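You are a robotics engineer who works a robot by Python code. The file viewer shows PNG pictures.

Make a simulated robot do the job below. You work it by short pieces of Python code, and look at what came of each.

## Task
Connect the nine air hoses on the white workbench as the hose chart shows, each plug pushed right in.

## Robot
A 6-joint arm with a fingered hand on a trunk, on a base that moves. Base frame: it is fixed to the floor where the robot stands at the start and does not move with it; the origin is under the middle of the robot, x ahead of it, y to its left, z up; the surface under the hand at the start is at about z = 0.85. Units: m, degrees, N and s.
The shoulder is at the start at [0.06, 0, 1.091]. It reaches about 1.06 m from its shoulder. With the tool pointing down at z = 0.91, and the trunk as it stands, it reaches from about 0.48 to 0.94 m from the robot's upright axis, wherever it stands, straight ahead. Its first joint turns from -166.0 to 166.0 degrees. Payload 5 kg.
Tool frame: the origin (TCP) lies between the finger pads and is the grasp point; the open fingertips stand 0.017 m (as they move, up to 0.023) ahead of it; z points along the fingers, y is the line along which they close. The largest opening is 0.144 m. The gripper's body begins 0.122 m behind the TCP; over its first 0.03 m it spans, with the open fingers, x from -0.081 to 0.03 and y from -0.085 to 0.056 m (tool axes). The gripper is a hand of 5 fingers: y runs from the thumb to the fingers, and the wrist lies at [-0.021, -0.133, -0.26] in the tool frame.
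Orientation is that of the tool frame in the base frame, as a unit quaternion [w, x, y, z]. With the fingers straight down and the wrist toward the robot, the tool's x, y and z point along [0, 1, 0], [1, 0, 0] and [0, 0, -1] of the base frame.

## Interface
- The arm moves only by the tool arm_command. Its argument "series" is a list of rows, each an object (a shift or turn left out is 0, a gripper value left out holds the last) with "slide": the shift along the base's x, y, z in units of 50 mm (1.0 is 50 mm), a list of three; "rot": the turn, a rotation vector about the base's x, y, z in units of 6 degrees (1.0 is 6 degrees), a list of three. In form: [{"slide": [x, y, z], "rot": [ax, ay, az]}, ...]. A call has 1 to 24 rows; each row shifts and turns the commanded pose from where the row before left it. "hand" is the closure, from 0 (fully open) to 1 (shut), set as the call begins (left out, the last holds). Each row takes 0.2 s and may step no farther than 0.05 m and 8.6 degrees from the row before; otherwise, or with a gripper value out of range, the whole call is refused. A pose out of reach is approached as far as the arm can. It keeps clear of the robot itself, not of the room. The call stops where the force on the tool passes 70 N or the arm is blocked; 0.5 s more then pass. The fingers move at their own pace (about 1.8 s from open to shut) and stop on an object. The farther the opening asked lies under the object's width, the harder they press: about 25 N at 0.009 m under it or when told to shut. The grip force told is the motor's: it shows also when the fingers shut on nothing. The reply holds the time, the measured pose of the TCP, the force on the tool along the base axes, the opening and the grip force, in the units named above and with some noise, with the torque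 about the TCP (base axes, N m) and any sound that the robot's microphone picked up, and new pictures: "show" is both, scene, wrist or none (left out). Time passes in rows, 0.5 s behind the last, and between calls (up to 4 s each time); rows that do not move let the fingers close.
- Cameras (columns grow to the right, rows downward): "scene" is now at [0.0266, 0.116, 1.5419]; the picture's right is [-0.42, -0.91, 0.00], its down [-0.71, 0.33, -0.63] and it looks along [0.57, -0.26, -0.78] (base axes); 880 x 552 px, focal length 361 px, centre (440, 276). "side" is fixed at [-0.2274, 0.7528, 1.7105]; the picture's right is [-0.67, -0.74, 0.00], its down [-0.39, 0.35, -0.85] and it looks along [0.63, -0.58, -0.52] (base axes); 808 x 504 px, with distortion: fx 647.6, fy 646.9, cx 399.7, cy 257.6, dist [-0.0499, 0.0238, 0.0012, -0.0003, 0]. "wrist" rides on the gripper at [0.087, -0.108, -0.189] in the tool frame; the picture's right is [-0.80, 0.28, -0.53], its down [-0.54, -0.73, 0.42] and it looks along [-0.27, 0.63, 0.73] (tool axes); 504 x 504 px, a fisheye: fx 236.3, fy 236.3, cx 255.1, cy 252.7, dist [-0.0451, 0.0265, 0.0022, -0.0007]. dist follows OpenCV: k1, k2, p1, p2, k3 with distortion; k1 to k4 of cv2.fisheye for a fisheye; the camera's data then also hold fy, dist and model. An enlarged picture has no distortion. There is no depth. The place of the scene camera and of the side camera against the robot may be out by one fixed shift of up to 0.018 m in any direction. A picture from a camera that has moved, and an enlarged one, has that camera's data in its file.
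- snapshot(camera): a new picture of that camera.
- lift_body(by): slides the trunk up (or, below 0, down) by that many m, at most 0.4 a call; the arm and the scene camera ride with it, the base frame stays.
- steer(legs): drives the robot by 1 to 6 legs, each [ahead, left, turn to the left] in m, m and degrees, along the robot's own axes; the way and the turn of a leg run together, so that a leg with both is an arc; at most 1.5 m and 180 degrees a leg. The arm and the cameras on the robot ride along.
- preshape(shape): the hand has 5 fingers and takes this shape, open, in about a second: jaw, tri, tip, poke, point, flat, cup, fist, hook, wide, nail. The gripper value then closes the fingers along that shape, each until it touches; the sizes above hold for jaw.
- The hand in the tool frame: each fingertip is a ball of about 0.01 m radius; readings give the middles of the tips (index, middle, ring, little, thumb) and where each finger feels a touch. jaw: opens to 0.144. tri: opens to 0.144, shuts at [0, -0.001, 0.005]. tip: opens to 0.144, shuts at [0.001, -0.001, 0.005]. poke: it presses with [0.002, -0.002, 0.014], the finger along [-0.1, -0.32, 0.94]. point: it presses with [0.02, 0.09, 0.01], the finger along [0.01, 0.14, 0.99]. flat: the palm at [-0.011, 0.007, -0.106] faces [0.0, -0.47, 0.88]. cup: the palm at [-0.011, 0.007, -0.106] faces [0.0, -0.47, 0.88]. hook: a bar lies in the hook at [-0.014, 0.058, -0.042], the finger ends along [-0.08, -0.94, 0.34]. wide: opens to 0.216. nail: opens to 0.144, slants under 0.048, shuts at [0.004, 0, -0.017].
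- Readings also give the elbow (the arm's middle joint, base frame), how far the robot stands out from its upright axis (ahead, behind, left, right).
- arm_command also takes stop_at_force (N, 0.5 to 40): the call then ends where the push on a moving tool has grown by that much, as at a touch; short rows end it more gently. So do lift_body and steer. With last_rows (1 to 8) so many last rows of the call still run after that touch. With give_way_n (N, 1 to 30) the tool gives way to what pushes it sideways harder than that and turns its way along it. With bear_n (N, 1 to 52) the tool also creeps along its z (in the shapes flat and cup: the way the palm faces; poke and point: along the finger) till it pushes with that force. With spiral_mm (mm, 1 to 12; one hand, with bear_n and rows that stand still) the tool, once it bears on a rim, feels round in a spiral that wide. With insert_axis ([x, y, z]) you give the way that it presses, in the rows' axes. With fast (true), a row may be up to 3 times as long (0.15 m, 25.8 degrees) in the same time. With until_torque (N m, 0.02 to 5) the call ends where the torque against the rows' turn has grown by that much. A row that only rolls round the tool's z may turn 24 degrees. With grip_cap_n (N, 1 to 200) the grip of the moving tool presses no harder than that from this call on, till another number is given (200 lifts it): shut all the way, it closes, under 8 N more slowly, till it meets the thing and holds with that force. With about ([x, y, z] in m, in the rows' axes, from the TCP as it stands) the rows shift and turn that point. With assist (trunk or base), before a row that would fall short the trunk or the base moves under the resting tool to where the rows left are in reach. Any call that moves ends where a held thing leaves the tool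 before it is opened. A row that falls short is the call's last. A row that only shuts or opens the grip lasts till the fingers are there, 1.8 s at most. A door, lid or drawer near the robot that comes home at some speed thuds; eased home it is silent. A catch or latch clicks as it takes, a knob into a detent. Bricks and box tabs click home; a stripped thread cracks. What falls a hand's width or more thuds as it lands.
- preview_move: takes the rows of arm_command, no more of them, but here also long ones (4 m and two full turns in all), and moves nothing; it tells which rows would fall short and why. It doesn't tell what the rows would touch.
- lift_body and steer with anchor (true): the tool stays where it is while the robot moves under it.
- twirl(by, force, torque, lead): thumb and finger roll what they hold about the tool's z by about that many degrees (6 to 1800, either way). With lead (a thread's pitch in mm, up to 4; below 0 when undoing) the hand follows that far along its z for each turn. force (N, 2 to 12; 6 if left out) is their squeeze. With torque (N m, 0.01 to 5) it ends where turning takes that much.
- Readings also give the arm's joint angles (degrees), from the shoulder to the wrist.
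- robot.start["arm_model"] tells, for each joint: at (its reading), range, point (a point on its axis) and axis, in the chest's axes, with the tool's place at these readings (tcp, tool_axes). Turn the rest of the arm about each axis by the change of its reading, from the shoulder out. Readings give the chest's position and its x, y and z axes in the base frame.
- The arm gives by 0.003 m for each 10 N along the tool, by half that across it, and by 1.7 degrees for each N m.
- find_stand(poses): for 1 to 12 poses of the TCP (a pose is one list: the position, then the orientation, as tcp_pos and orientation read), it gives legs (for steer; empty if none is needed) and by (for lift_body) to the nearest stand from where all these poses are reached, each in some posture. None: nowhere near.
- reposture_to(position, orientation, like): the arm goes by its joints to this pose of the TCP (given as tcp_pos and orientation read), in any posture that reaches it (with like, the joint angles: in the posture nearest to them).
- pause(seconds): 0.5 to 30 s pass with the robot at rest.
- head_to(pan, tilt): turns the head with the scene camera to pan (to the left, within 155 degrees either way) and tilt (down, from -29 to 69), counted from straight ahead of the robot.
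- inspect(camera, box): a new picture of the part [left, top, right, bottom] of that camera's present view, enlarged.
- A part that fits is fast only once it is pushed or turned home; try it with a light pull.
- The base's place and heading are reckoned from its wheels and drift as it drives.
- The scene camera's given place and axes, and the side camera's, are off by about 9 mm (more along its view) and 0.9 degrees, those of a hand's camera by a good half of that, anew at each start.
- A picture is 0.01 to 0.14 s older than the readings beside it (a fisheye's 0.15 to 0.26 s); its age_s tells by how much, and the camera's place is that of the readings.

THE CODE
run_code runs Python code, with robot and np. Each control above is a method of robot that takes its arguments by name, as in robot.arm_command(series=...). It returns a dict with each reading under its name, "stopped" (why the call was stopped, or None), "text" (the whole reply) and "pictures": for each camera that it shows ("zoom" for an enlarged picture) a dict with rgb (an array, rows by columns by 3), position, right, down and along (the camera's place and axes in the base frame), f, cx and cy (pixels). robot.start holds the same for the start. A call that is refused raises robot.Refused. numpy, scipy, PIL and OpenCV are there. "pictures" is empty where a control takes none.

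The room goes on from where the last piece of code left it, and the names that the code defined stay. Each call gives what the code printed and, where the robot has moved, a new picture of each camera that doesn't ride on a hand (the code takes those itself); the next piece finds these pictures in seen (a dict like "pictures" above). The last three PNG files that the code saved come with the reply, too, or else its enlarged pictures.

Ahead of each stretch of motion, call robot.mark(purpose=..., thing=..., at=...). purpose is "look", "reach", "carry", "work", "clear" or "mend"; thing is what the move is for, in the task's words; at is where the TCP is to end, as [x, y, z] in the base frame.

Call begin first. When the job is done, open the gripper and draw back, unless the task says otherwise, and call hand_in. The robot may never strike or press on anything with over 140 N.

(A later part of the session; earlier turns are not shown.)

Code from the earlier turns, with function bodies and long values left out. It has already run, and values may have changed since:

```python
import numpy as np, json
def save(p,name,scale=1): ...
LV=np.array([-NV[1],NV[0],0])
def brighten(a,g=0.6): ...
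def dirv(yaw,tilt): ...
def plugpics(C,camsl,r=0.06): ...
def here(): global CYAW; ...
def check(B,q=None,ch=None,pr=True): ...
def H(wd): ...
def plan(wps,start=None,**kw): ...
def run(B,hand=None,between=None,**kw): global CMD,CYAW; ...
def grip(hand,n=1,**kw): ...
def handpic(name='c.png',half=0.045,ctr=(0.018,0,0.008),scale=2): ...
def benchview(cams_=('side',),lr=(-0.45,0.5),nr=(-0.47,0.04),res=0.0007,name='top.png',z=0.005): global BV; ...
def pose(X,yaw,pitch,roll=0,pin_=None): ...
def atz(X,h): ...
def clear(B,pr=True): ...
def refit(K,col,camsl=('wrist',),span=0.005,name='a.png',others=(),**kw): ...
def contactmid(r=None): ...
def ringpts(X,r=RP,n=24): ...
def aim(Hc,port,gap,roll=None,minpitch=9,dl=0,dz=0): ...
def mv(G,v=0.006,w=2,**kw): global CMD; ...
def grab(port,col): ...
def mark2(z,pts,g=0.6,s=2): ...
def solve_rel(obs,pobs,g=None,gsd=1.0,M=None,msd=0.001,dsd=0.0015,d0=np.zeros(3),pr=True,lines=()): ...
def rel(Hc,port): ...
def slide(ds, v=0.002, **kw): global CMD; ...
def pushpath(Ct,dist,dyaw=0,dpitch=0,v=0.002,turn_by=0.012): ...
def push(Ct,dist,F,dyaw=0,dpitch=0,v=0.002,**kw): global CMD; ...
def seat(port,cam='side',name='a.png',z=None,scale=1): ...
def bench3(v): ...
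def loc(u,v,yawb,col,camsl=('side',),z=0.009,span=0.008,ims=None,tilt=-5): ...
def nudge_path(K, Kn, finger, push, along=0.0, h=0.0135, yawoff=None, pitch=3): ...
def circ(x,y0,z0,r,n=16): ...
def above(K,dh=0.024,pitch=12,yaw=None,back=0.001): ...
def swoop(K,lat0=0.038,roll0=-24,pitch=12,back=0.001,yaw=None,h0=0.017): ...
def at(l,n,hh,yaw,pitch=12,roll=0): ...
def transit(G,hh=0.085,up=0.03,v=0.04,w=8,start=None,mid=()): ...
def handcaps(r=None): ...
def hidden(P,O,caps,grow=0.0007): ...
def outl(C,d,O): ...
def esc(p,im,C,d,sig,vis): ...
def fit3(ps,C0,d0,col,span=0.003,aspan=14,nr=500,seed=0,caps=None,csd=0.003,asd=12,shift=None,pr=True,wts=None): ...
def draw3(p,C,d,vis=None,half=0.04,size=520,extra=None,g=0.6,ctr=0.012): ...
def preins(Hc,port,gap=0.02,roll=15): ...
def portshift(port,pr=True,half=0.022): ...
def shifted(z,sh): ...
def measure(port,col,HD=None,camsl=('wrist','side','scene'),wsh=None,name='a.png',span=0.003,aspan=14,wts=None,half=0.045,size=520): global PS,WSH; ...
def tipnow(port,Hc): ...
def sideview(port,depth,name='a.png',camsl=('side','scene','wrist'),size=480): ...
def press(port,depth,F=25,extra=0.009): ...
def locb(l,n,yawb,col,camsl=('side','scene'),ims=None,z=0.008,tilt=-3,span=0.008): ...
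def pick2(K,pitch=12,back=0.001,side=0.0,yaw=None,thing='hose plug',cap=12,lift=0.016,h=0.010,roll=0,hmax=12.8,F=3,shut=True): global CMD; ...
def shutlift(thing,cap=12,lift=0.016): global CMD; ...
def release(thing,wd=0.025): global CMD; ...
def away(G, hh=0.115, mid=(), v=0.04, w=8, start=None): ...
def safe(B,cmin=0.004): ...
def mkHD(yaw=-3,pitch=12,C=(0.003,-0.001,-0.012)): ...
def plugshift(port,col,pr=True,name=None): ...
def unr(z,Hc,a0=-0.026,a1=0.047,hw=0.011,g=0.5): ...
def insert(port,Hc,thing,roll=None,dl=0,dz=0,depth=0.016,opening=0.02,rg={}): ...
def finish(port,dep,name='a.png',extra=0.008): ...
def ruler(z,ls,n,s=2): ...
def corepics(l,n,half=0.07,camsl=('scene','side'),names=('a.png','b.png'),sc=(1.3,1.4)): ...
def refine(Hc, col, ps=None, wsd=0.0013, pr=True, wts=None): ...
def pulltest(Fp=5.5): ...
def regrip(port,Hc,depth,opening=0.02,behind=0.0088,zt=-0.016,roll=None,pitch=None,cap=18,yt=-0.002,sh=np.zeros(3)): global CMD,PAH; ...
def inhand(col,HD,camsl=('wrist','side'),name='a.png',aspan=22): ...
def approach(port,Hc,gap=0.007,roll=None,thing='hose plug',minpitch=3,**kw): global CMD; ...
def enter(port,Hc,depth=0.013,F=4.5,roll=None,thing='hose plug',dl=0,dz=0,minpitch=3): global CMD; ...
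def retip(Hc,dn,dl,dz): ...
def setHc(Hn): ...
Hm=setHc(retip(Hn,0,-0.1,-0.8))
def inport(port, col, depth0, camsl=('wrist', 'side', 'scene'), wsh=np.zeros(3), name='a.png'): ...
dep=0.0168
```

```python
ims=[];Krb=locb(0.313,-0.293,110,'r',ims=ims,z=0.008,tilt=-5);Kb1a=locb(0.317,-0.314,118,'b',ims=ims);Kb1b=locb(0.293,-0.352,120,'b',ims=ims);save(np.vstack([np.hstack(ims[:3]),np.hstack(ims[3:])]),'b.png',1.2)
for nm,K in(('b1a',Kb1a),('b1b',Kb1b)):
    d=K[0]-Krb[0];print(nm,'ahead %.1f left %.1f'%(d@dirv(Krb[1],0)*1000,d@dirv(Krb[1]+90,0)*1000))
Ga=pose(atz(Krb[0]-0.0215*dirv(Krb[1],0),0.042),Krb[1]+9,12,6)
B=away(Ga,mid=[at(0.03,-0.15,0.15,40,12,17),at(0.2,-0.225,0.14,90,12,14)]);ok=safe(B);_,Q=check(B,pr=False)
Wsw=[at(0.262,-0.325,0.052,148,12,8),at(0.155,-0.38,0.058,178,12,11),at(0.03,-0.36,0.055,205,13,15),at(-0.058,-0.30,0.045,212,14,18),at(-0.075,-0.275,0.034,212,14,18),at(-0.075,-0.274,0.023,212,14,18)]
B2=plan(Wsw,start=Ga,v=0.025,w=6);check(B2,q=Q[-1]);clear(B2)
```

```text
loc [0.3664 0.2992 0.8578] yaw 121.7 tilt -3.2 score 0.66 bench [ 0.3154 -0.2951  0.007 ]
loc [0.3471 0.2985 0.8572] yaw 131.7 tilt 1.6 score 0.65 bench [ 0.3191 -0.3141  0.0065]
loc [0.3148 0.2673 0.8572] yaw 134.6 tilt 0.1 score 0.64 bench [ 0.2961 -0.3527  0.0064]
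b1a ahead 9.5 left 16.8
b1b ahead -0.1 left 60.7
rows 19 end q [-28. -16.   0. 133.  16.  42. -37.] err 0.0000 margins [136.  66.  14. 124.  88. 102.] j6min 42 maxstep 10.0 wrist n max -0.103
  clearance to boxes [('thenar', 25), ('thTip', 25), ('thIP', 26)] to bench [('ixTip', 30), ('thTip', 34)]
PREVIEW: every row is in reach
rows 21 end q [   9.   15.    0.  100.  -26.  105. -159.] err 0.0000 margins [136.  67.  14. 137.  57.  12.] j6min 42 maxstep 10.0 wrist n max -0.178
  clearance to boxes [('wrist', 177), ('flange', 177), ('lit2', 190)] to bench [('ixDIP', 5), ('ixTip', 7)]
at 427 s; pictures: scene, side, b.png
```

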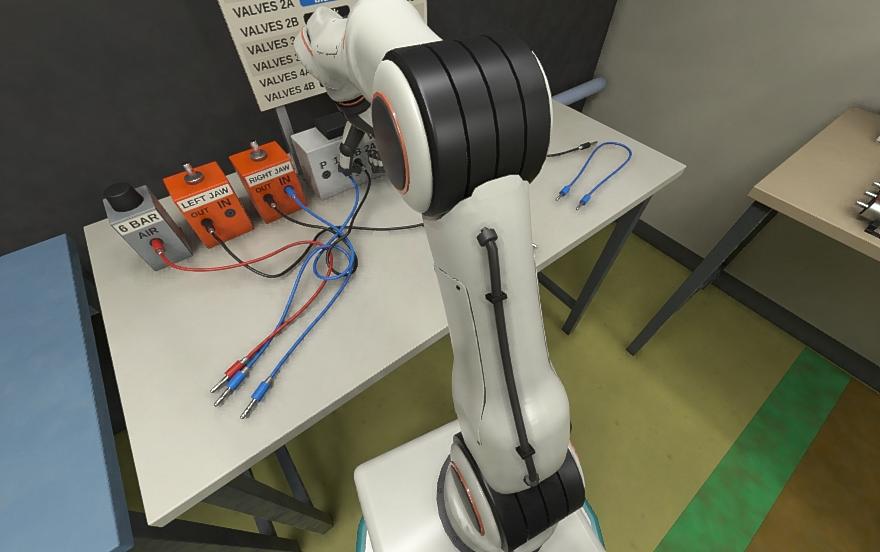

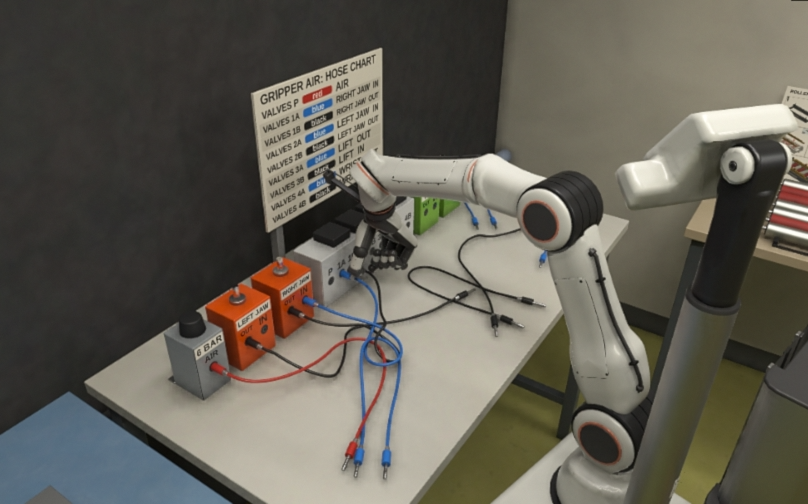

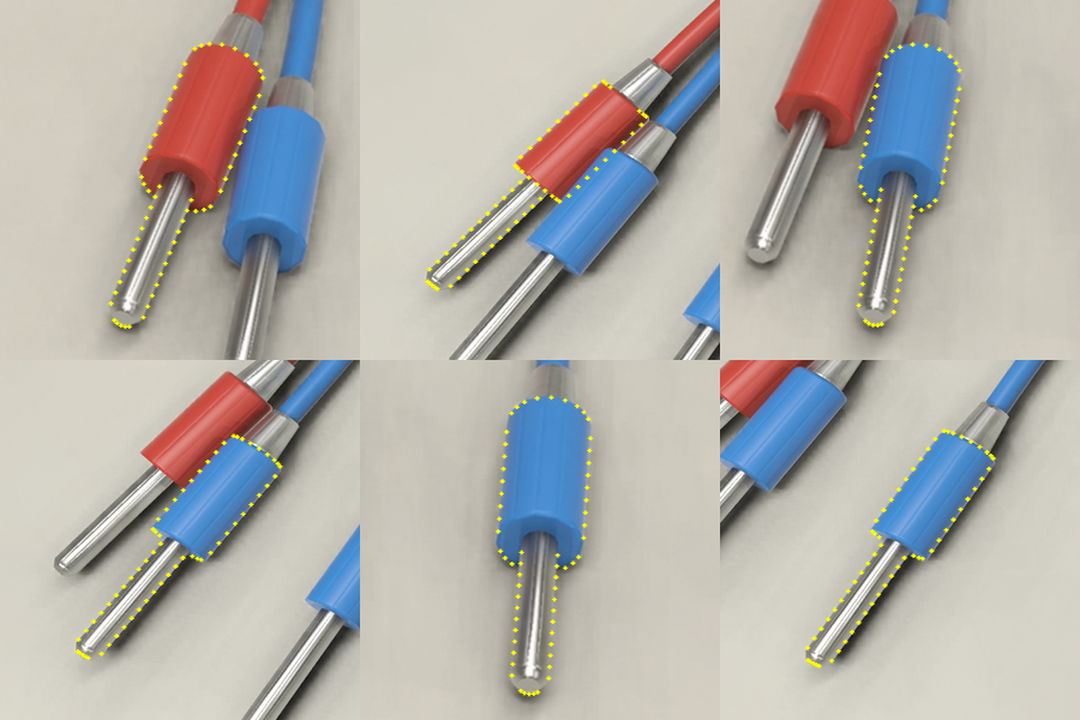

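```python
robot.mark(purpose='reach',thing='red hose plug for VALVES P',at=Ga[:3].tolist())
r=run(B)
Krb2=refit(Krb,'r')
seat('1B',name='b.png',scale=0.7);
```

```text
t 431.8 p [0.372, 0.2827, 0.8761] F [0.0, 0.2, 1.1] T [0.01, 0.01, -0.02] w 0.0265 g 0.1 q [-29.1, -16.3, 0.0, 133.6, 15.6, 42.4, -35.9] stop None {}
  err mm [-5.1  2.3  0.2] deg [ 0.06 -0.16  0.21]
refit [0.3658 0.2997 0.8578] 122.9 -0.2 score 0.71 moved mm [-0.6  0.5  0. ] bench [ 0.316  -0.2956  0.007 ]
at 432 s; pictures: scene, side, a.png, b.png
```

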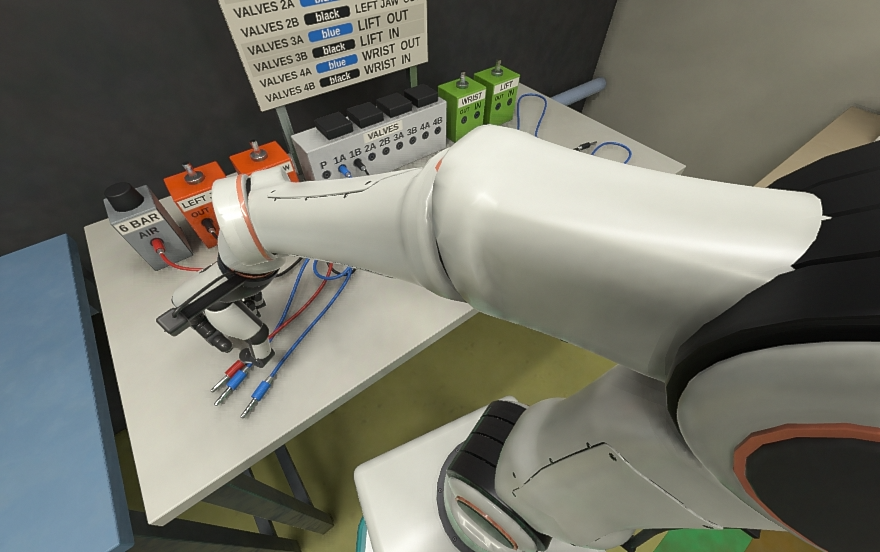

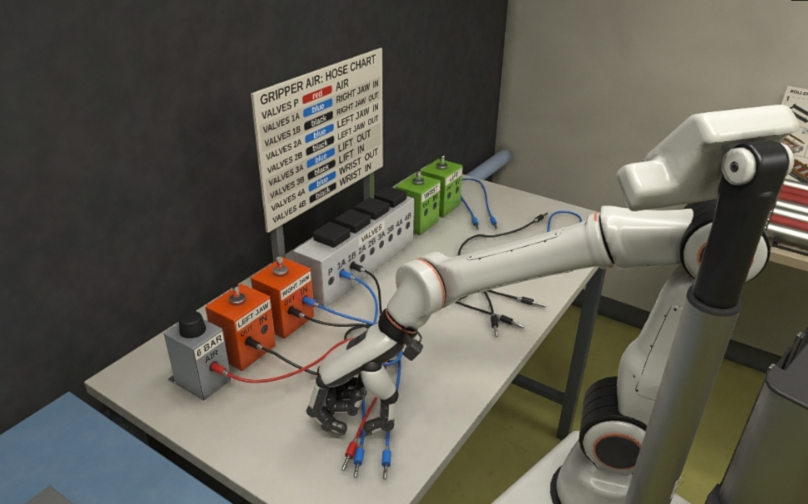

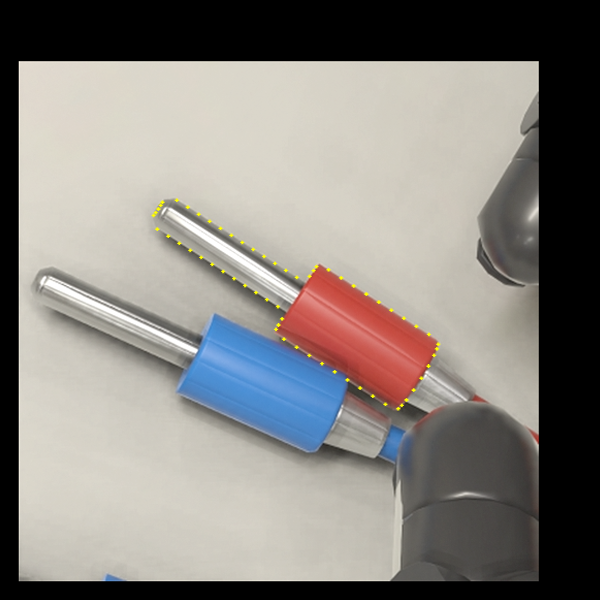

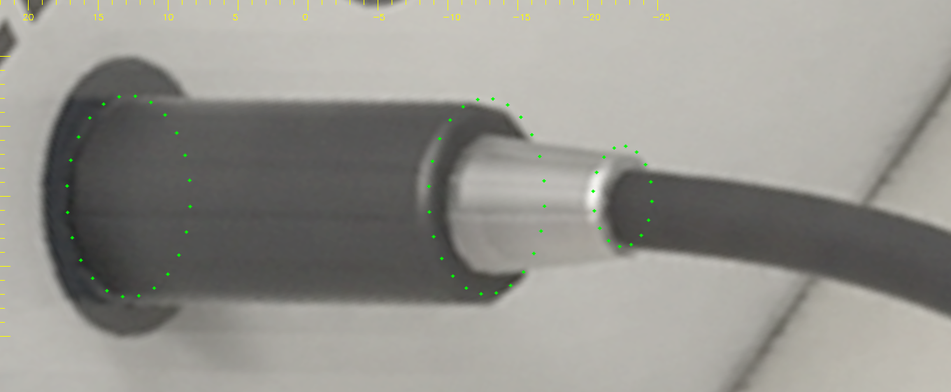

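```python
Krb=(Krb2[0],122.3,-3)
ok=pick2(Krb,back=0.0212,side=-0.004,yaw=130,roll=4,h=0.0125,hmax=15,F=4,thing='red hose plug for VALVES P',shut=False)
z=plugpics(Krb[0]-0.02*dirv(122,0),['side'],0.05)[0];save(brighten(z['rgb'],0.7),'b.png')
```

```text
t 434.4 p [0.3822, 0.2814, 0.8471] F [-0.8, 0.0, 1.8] T [-0.03, 0.01, 0.02] w 0.0266 g 0.0 q [-27.9, -13.8, 0.0, 136.6, 24.6, 35.3, -41.9] stop stopped in row 10: the force on the tool changed by as much as was asked; the commanded pose now lies on the row's line, as far along as the tool got {}
  tip heights [11.1, 15.7] pinch off [ 2.2 -2.8]
at 434 s; pictures: scene, side, a.png, b.png
```

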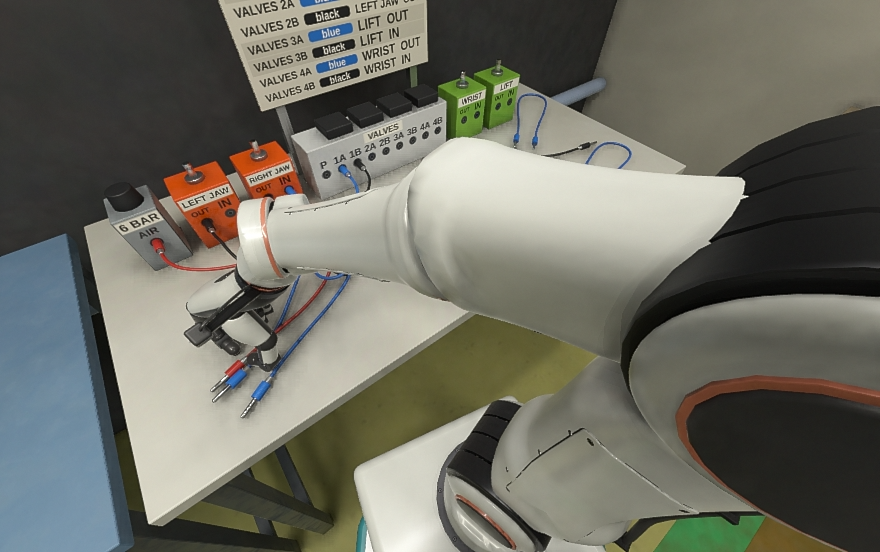

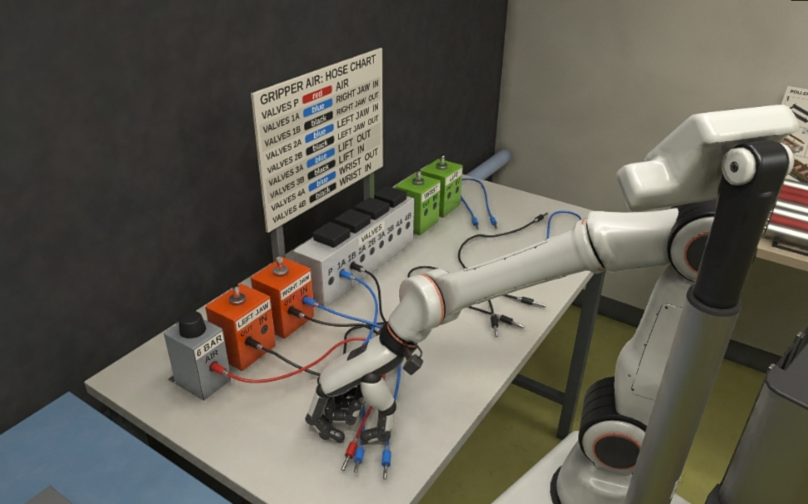

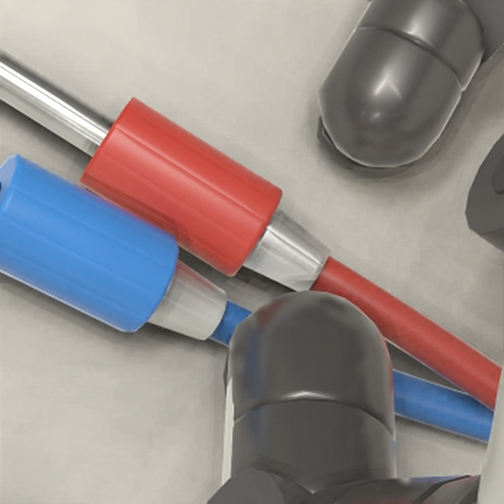

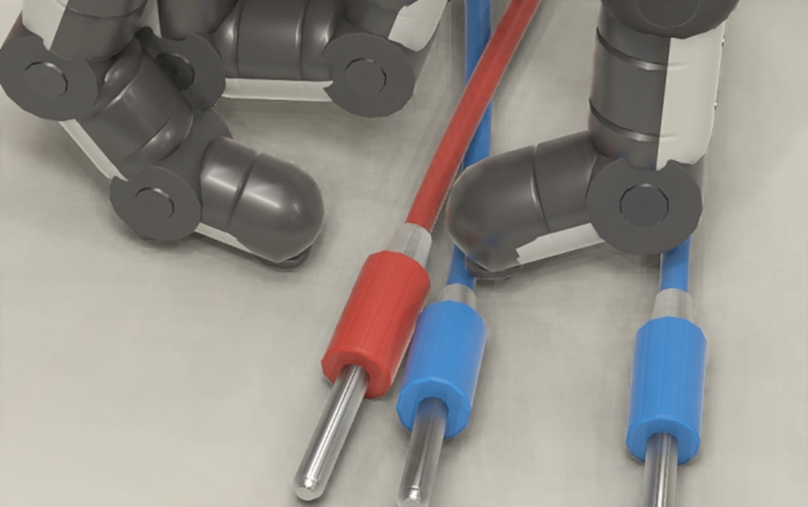

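```python
m=here();CMD=None
B=plan([m+np.r_[0.0035*dirv(124,0),0,0,0]],v=0.004,ease=False);r=run(B);CMD=None
r=grip(1.0,n=5,grip_cap_n=6,bear_n=3)
handpic('a.png',half=0.04,ctr=(0.012,-0.005,-0.012),scale=1)
z=plugpics(Krb[0]-0.02*dirv(122,0),['side'],0.05)[0];save(brighten(z['rgb'],0.7),'b.png')
```

```text
t 435.1 p [0.3804, 0.2858, 0.8461] F [0.3, -0.6, 2.3] T [-0.03, 0.05, 0.0] w 0.0262 g 0.0 q [-28.6, -13.8, 0.0, 136.6, 24.2, 35.0, -40.8] stop None {}
  err mm [ 0.2  1.5 -1. ] deg [0. 0. 0.]
t 437.4 p [0.3809, 0.2853, 0.8468] F [-0.6, -1.6, 3.8] T [-0.01, 0.04, -0.02] w 0.0046 g 4.9 q [-28.5, -13.8, 0.0, 136.7, 24.4, 34.8, -40.9] stop None {'touch': [[0.0102, 0.0036, -0.0094], None, None, None, [0.0048, -0.0072, -0.012]]}
  tips [0.0047, 0.0098, -0.0157] [0.0029, -0.0165, -0.0196] ['touch: [[0.0102, 0.0036, -0.0094], -, -, -, [0.0048, -0.0072, -0.012]]']
at 437 s; pictures: scene, side, a.png, b.png
```

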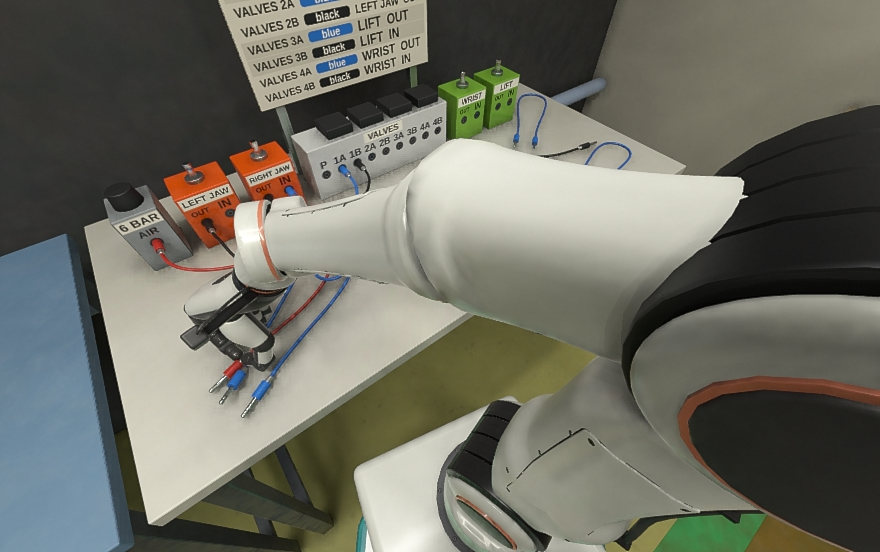

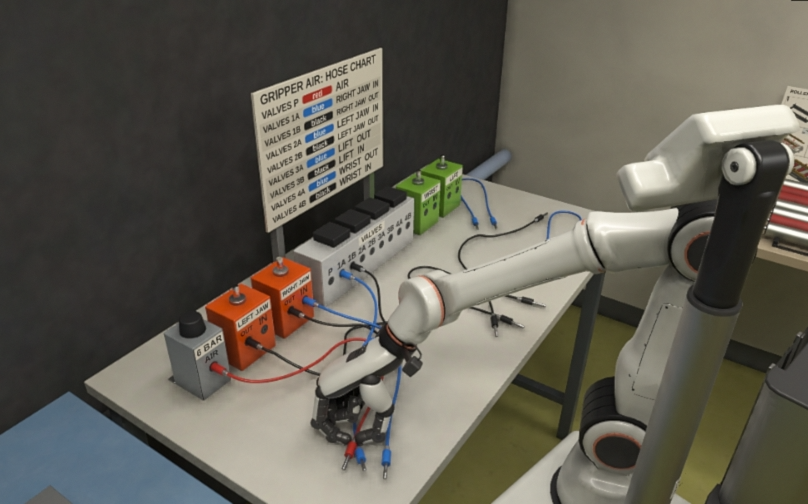

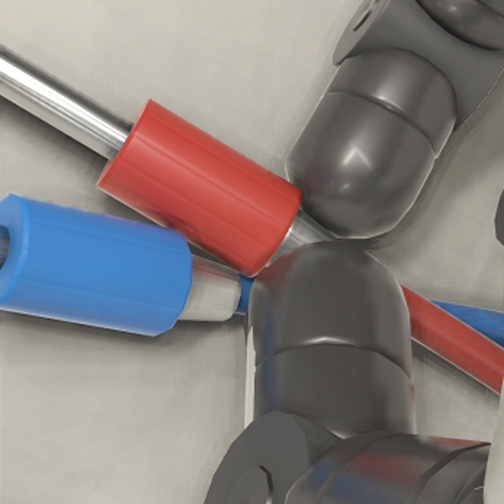

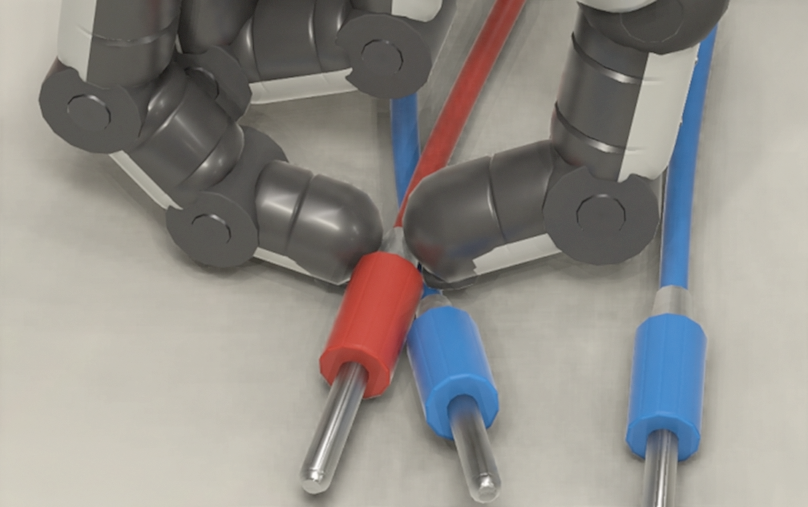

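```python
CMD=None;m=here();robot.mark(purpose='carry',thing='red hose tail, swung to the right',at=(m[:3]+[0,0,0.018]).tolist())
r=run(plan([m+[0,0,0.018,0,0,0]],v=0.006))
handpic('a.png',half=0.04,ctr=(0.012,-0.005,-0.012),scale=1)
z=plugpics(Krb[0]-0.02*dirv(122,0)+[0,0,0.008],['side'],0.05)[0];save(brighten(z['rgb'],0.7),'b.png')
```

```text
t 439.5 p [0.3802, 0.2869, 0.8624] F [-0.3, -0.4, -0.3] T [0.0, 0.05, 0.0] w 0.0004 g 3.2 q [-28.7, -15.0, 0.0, 135.3, 21.4, 37.3, -38.8] stop None {'touch': [[0.0092, 0.0021, -0.0066], None, None, None, [0.0063, -0.0067, -0.0072]]}
  >> ['touch: [[0.0092, 0.0021, -0.0066], -, -, -, [0.0063, -0.0067, -0.0072]]']
  err mm [-0.7  1.6 -2.4] deg [ 0.11 -0.04  0.09]
at 440 s; pictures: scene, side, a.png, b.png
```

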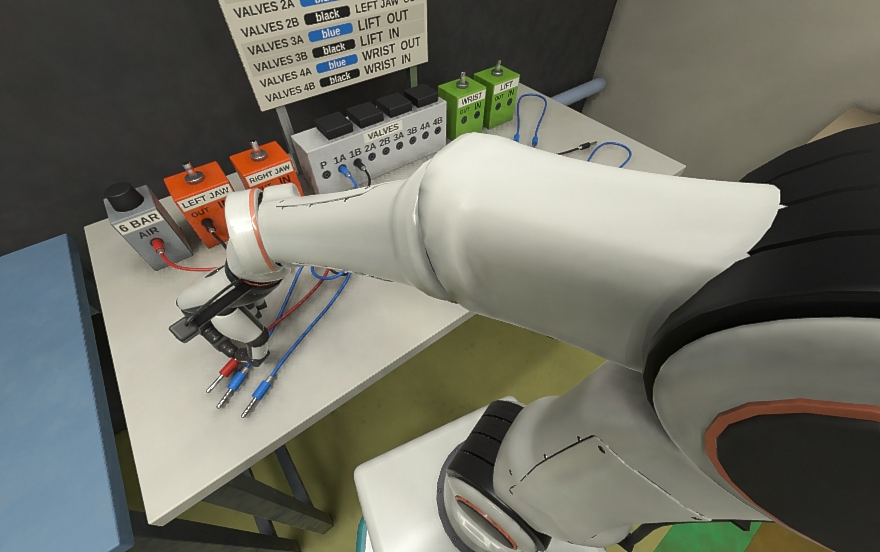

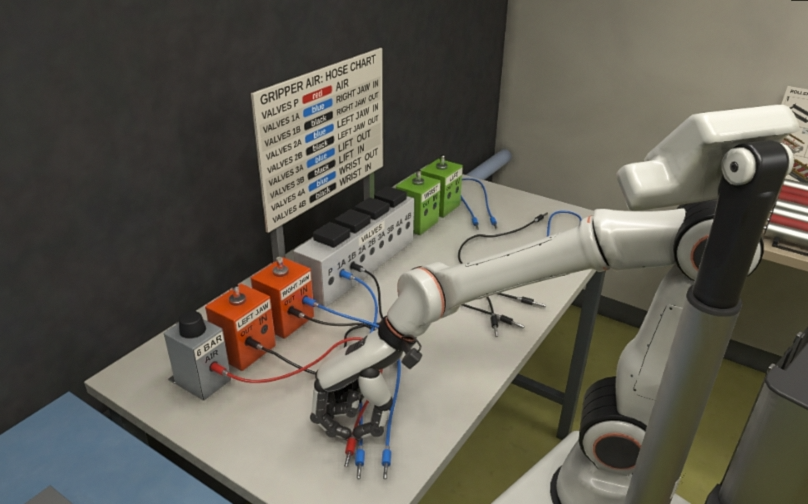

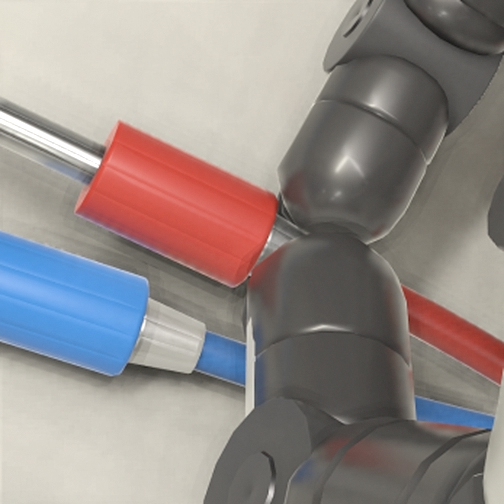

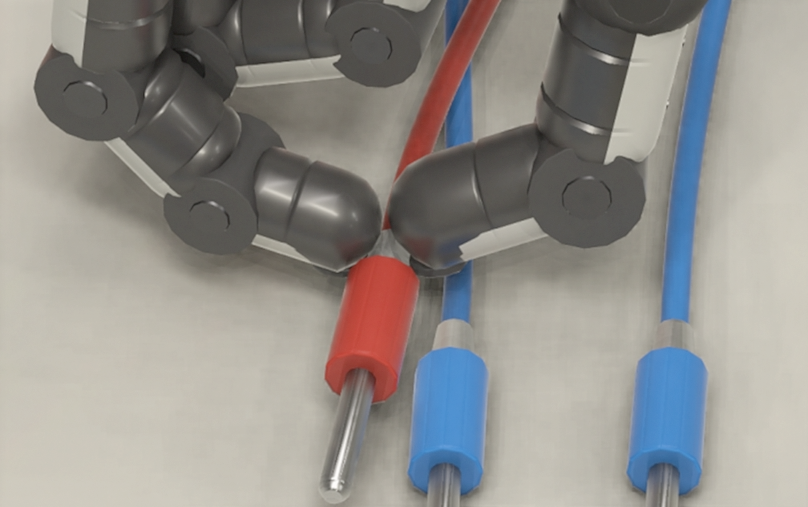

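```python
Wsw=[at(0.28,-0.305,0.046,140,13,5),at(0.235,-0.345,0.05,156,13,7),at(0.145,-0.378,0.045,182,12,9),at(0.03,-0.36,0.04,208,12,12),at(-0.055,-0.30,0.036,219,13,15),at(-0.075,-0.276,0.024,220,13,16)]
B=plan(Wsw,v=0.016,w=4)
if safe(B):
    robot.mark(purpose='carry',thing='red hose tail, swung to the right',at=Wsw[-1][:3].tolist())
    r=run(B)
    o=benchview(('side',),(-0.3,0.42),(-0.46,0.03),0.0006)
    handpic('b.png',half=0.06,ctr=(0.01,0,-0.012),scale=1)
```

```text
rows 31 end q [   8.   16.    0.  100.  -28.  107. -168.] err 0.0000 margins [136.  66.  12. 136.  56.   4.] j6min 38 maxstep 7.0 wrist n max -0.177
  clearance to boxes [('wrist', 176), ('flange', 179), ('lit', 197)] to bench [('ixDIP', 8), ('ixTip', 9)]
PREVIEW: every row is in reach
t 443.3 p [0.3282, 0.0798, 0.8776] F [0.0, 0.5, 0.2] T [0.01, 0.01, 0.03] w 0.0004 g 6.1 q [-0.4, -10.5, 0.0, 127.5, -2.5, 95.3, -132.4] stop None {'touch': [[0.0039, 0.0008, -0.0065], None, None, None, [0.007, -0.0077, -0.0063]]}
  >> ['touch: [[0.0039, 0.0008, -0.0065], -, -, -, [0.007, -0.0077, -0.0063]]']
t 446.9 p [0.4775, -0.08, 0.8586] F [-0.4, -0.1, 0.6] T [-0.02, -0.02, -0.04] w 0.0004 g 3.5 q [8.4, 15.6, 0.0, 99.6, -27.6, 106.7, -168.4] stop None {'touch': [[0.0041, 0.0024, -0.0059], None, None, None, [0.0058, -0.0074, -0.0066]]}
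  >> ['touch: [[0.0041, 0.0024, -0.0059], -, -, -, [0.0058, -0.0074, -0.0066]]']
  err mm [ 1.3 -0.4  0.4] deg [ 0.43 -0.3  -0.33]
at 447 s; pictures: scene, side, top0.png, b.png
```

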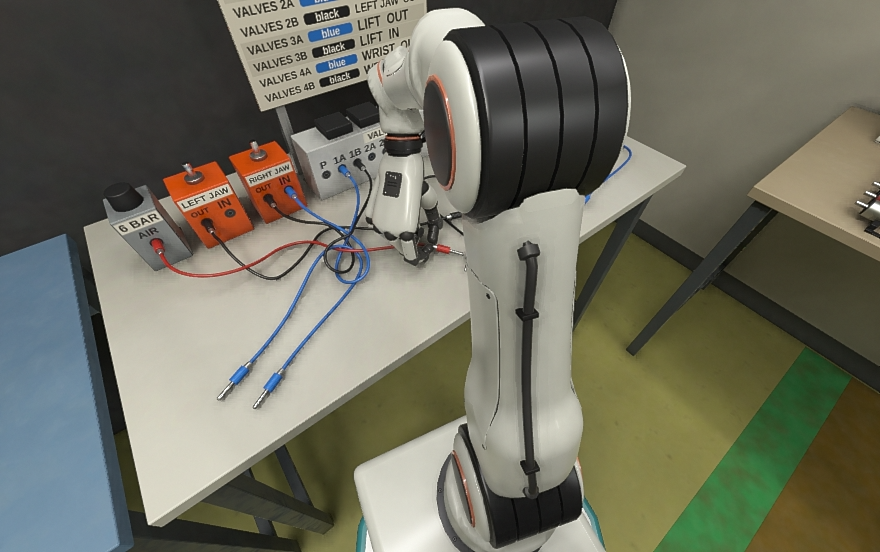

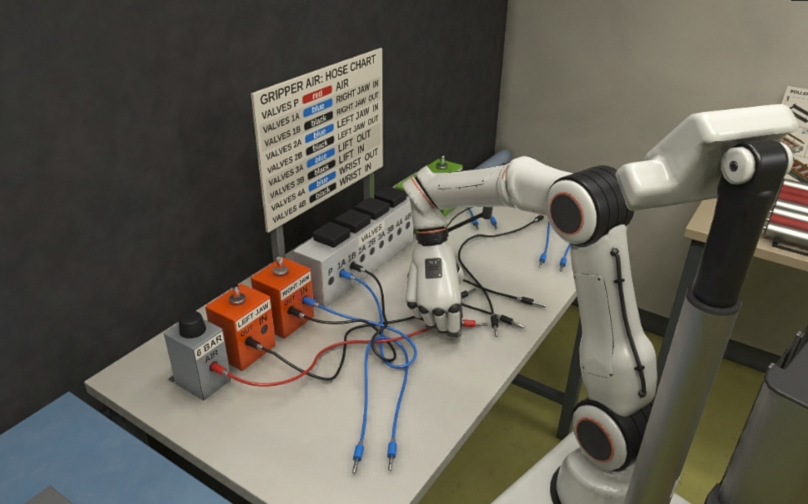

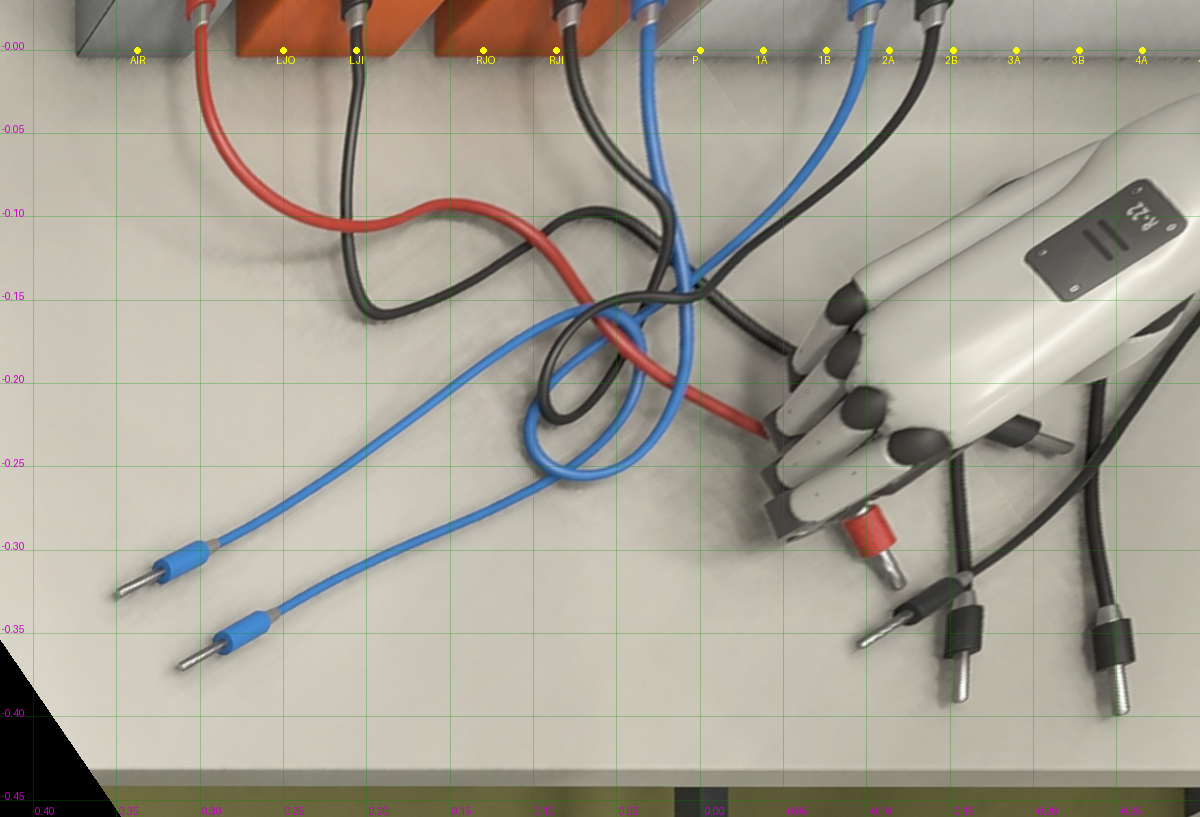

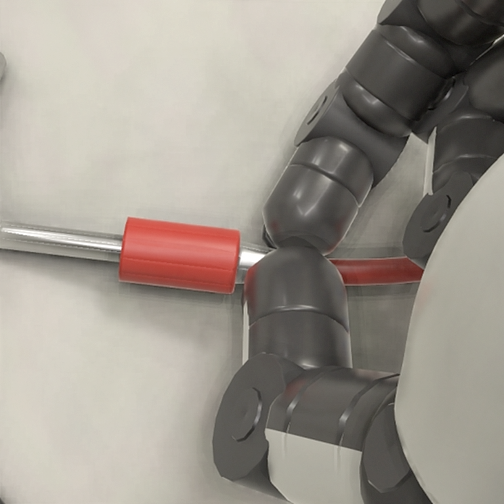

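```python
m=here();robot.mark(purpose='clear',thing='red hose tail',at=(m[:3]+[0,0,0.04]).tolist())
grip(H(0.025),n=1,grip_cap_n=200);CMD=None
handpic('b.png',half=0.07,ctr=(0.01,0,-0.0),scale=1)
o=benchview(('side','scene'),(-0.25,0.15),(-0.42,-0.1),0.0005)
```

```text
t 449.1 p [0.4761, -0.0791, 0.8574] F [0.0, 0.6, -1.3] T [-0.01, 0.02, 0.02] w 0.0259 g 0.0 q [8.3, 15.4, 0.0, 99.8, -27.4, 106.6, -168.2] stop None {}
  tips [0.0024, 0.024, -0.0163] [0.0027, -0.0236, -0.0185] []
at 449 s; pictures: scene, side, b.png, top0.png, top1.png
```

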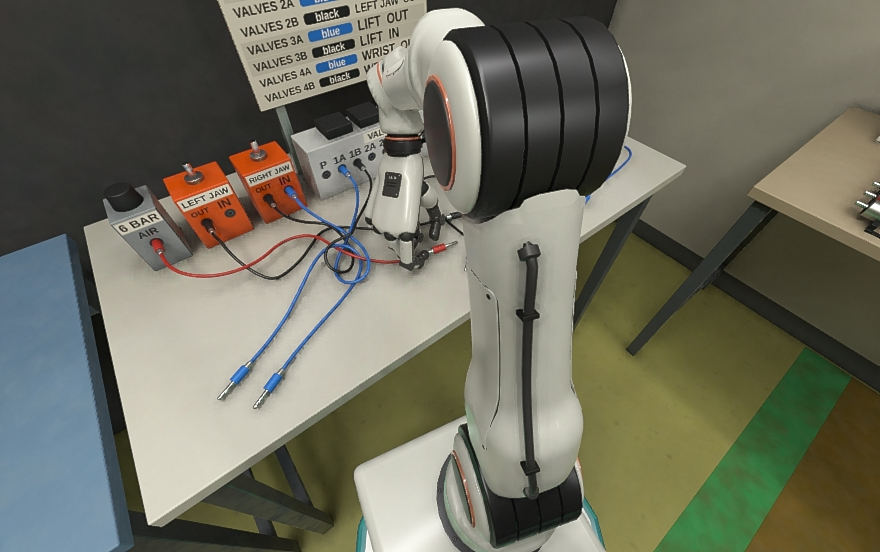

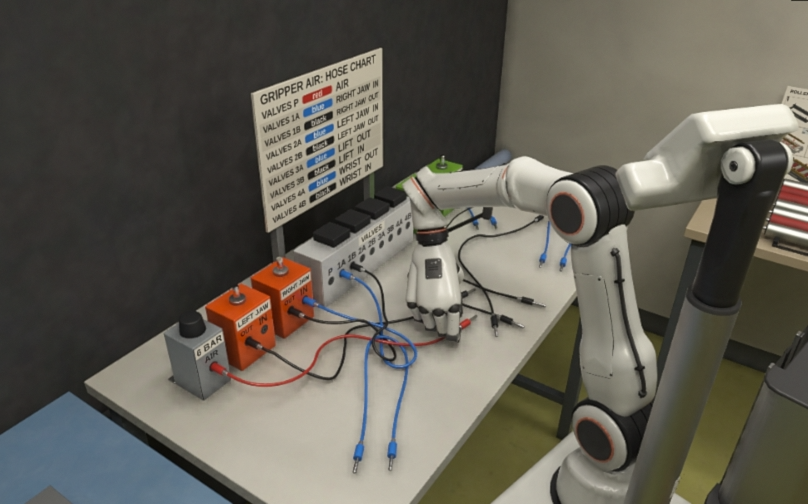

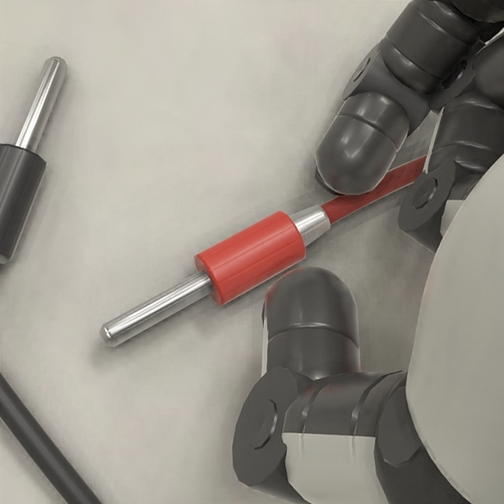

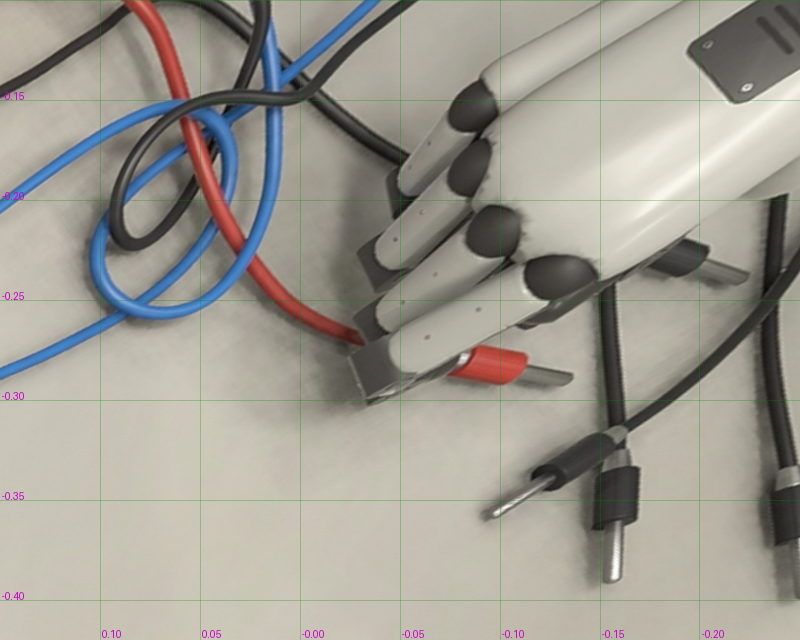

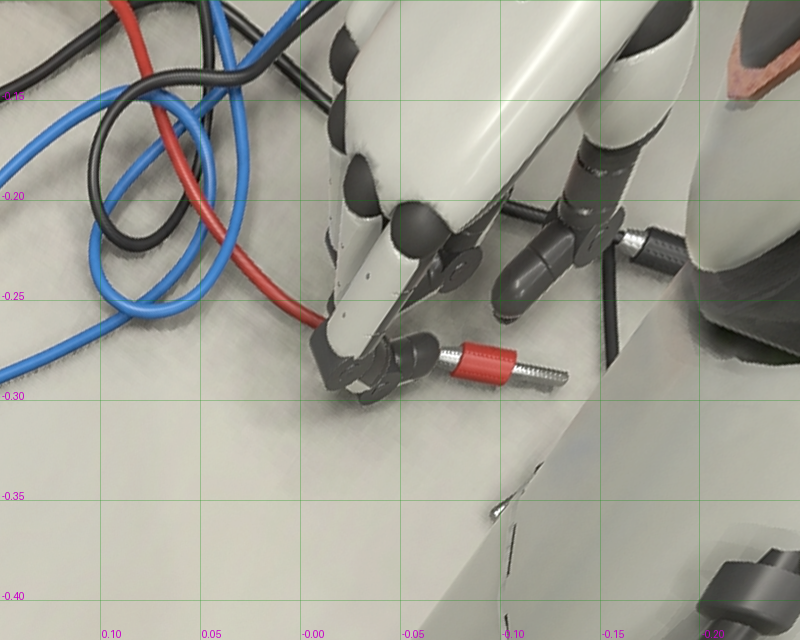

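```python
ims=[];Krb=locb(-0.092,-0.283,-100,'r',ims=ims,z=0.008,tilt=-3);save(np.hstack(ims),'b.png',1.2)
m=here();Ga=pose(atz(Krb[0],0.04),Krb[1] if Krb[1]<0 else Krb[1]-360,12,0)
W=[m+[0,0,0.028,-6,0,0],at(-0.085,-0.262,0.085,175,12,17),at(-0.1,-0.24,0.10,75,10,20),at(-0.095,-0.262,0.09,-35,12,8),Ga+[0,0,0.016,6,0,0],Ga]
B=plan(W,v=0.04,w=8.4)
if safe(B):
    robot.mark(purpose='reach',thing='red hose plug for VALVES P',at=Ga[:3].tolist())
    r=run(B)
    Krb=refit(Krb,'r')
```

```text
loc [ 0.4701 -0.0932  0.8579] yaw -87.4 tilt -0.5 score 0.59 bench [-0.0903 -0.2836  0.0072]
rows 38 end q [  1.  19.   0.  97. -57. 127. 137.] err 0.0000 margins [143.  71.  26. 101.  37.   4.] j6min 61 maxstep 13.0 wrist n max -0.140
  clearance to boxes [('wrist', 141), ('lit', 150), ('ixPIP', 158)] to bench [('ixDIP', 8), ('ixTip', 8)]
PREVIEW: every row is in reach
t 453.4 p [0.5078, -0.0907, 0.9343] F [-1.3, 0.6, 0.2] T [-0.01, -0.01, 0.01] w 0.0259 g 0.1 q [19.5, -5.7, 0.0, 112.6, -9.6, 64.5, -11.2] stop None {}
t 457.6 p [0.4681, -0.0915, 0.8731] F [-0.4, -0.3, 0.4] T [-0.01, -0.01, -0.02] w 0.0259 g 0.0 q [1.3, 18.8, 0.0, 96.8, -57.0, 126.7, 137.4] stop None {}
  err mm [-1.   1.7 -0.8] deg [-0.49  0.34 -0.07]
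refit [ 0.4589 -0.0886  0.8579] -95.3 -3.2 score 0.46 moved mm [-11.3   4.6   0. ] bench [-0.0832 -0.2935  0.0072]
at 458 s; pictures: scene, side, b.png, a.png
```

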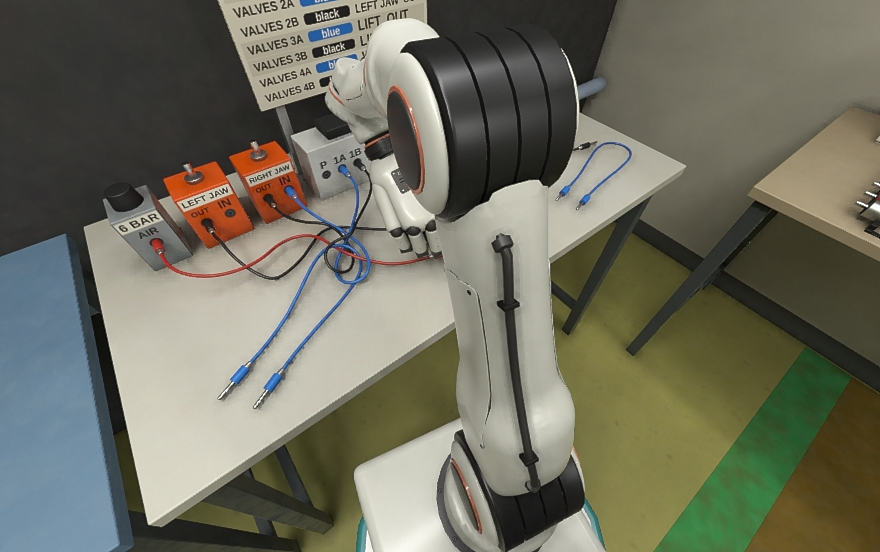

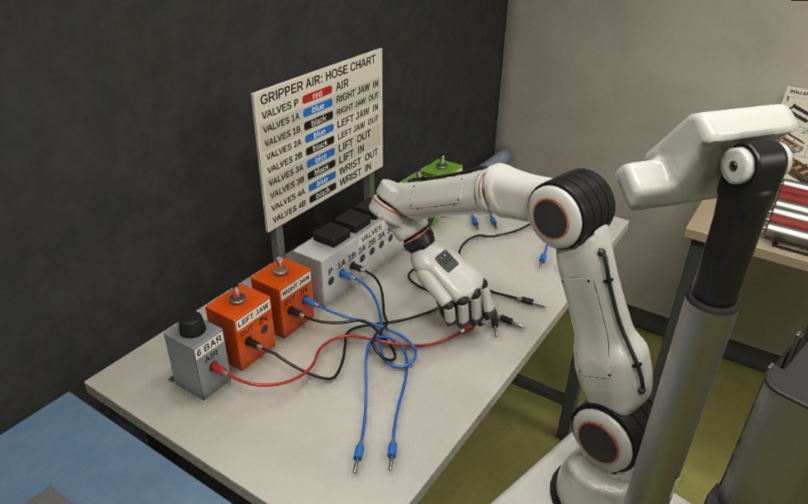

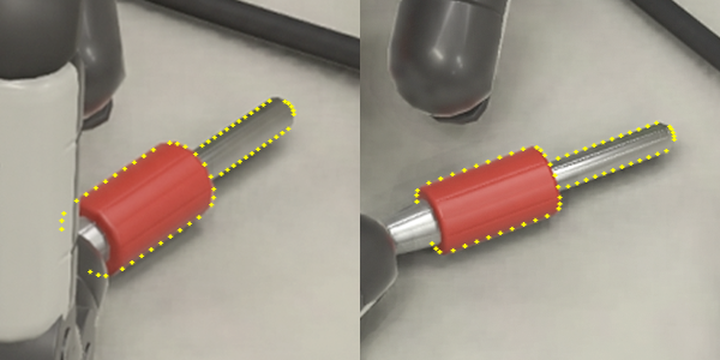

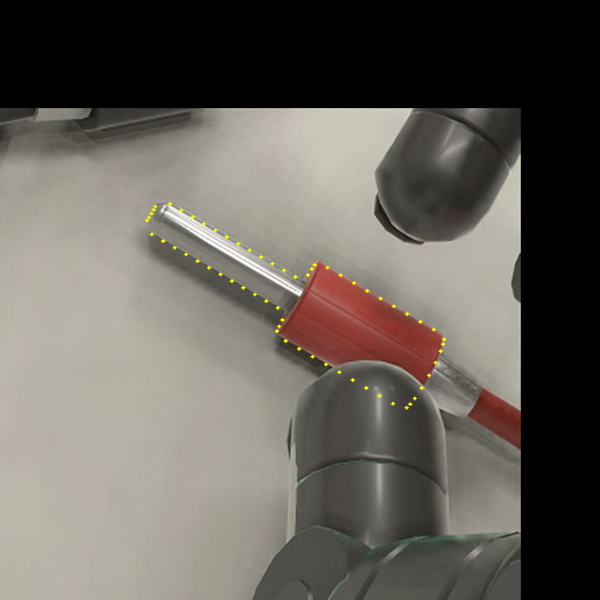

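```python
ok=pick2(Krb,pitch=14,back=0.0015,thing='red hose plug for VALVES P')
handpic('b.png',half=0.04,ctr=(0.012,-0.005,-0.012),scale=1)
for rl in(-14,-17,-20):
    print(rl,end='');clear([preins(mkHD(-1,10,C=(0.005,-0.001,-0.015)),'P',gap=g,roll=rl) for g in(0.024,-0.016)])
```

```text
t 460.2 p [0.4586, -0.0891, 0.8436] F [0.1, -0.6, 0.1] T [0.01, 0.0, 0.02] w 0.0259 g 0.1 q [2.0, 20.5, 0.0, 99.0, -51.2, 122.0, 147.3] stop stopped in row 10: the force on the tool changed by as much as was asked; the commanded pose now lies on the row's line, as far along as the tool got {}
  tip heights [8.8, 11.5] pinch off [ 0.6 -1.6]
t 462.7 p [0.4588, -0.0895, 0.844] F [0.0, 0.5, 4.2] T [0.03, -0.01, 0.01] w 0.0094 g 5.3 q [2.1, 20.6, 0.0, 98.9, -51.2, 121.9, 147.4] stop None {'touch': [[0.0031, 0.0061, -0.0131], None, None, None, [0.0018, -0.009, -0.0137]]}
  tips [0.0051, 0.0134, -0.0154] [0.0031, -0.0177, -0.0178] ['touch: [[0.0031, 0.0061, -0.0131], -, -, -, [0.0018, -0.009, -0.0137]]']
t 463.5 p [0.4575, -0.0886, 0.8574] F [0.8, 1.4, 0.3] T [-0.02, 0.04, -0.01] w 0.0067 g 11.9 q [2.1, 19.6, 0.0, 98.2, -52.8, 124.6, 145.4] stop None {'touch': [[0.0044, 0.0063, -0.0134], None, None, None, [0.0033, -0.0074, -0.0153]]}
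  >> ['touch: [[0.0044, 0.0063, -0.0134], -, -, -, [0.0033, -0.0074, -0.0153]]']
  err mm [-1.3  0.9 -2.6] deg [0. 0. 0.]
-14  clearance to boxes [('thenar', 11), ('thTip', 17), ('thIP', 17)] to bench [('thIP', 37), ('thTip', 44)]
-17  clearance to boxes [('thenar', 11), ('thTip', 17), ('thIP', 17)] to bench [('thIP', 34), ('thTip', 43)]
-20  clearance to boxes [('thenar', 11), ('thTip', 17), ('thIP', 17)] to bench [('thIP', 32), ('thTip', 42)]
at 463 s; pictures: scene, side, a.png, b.png
```

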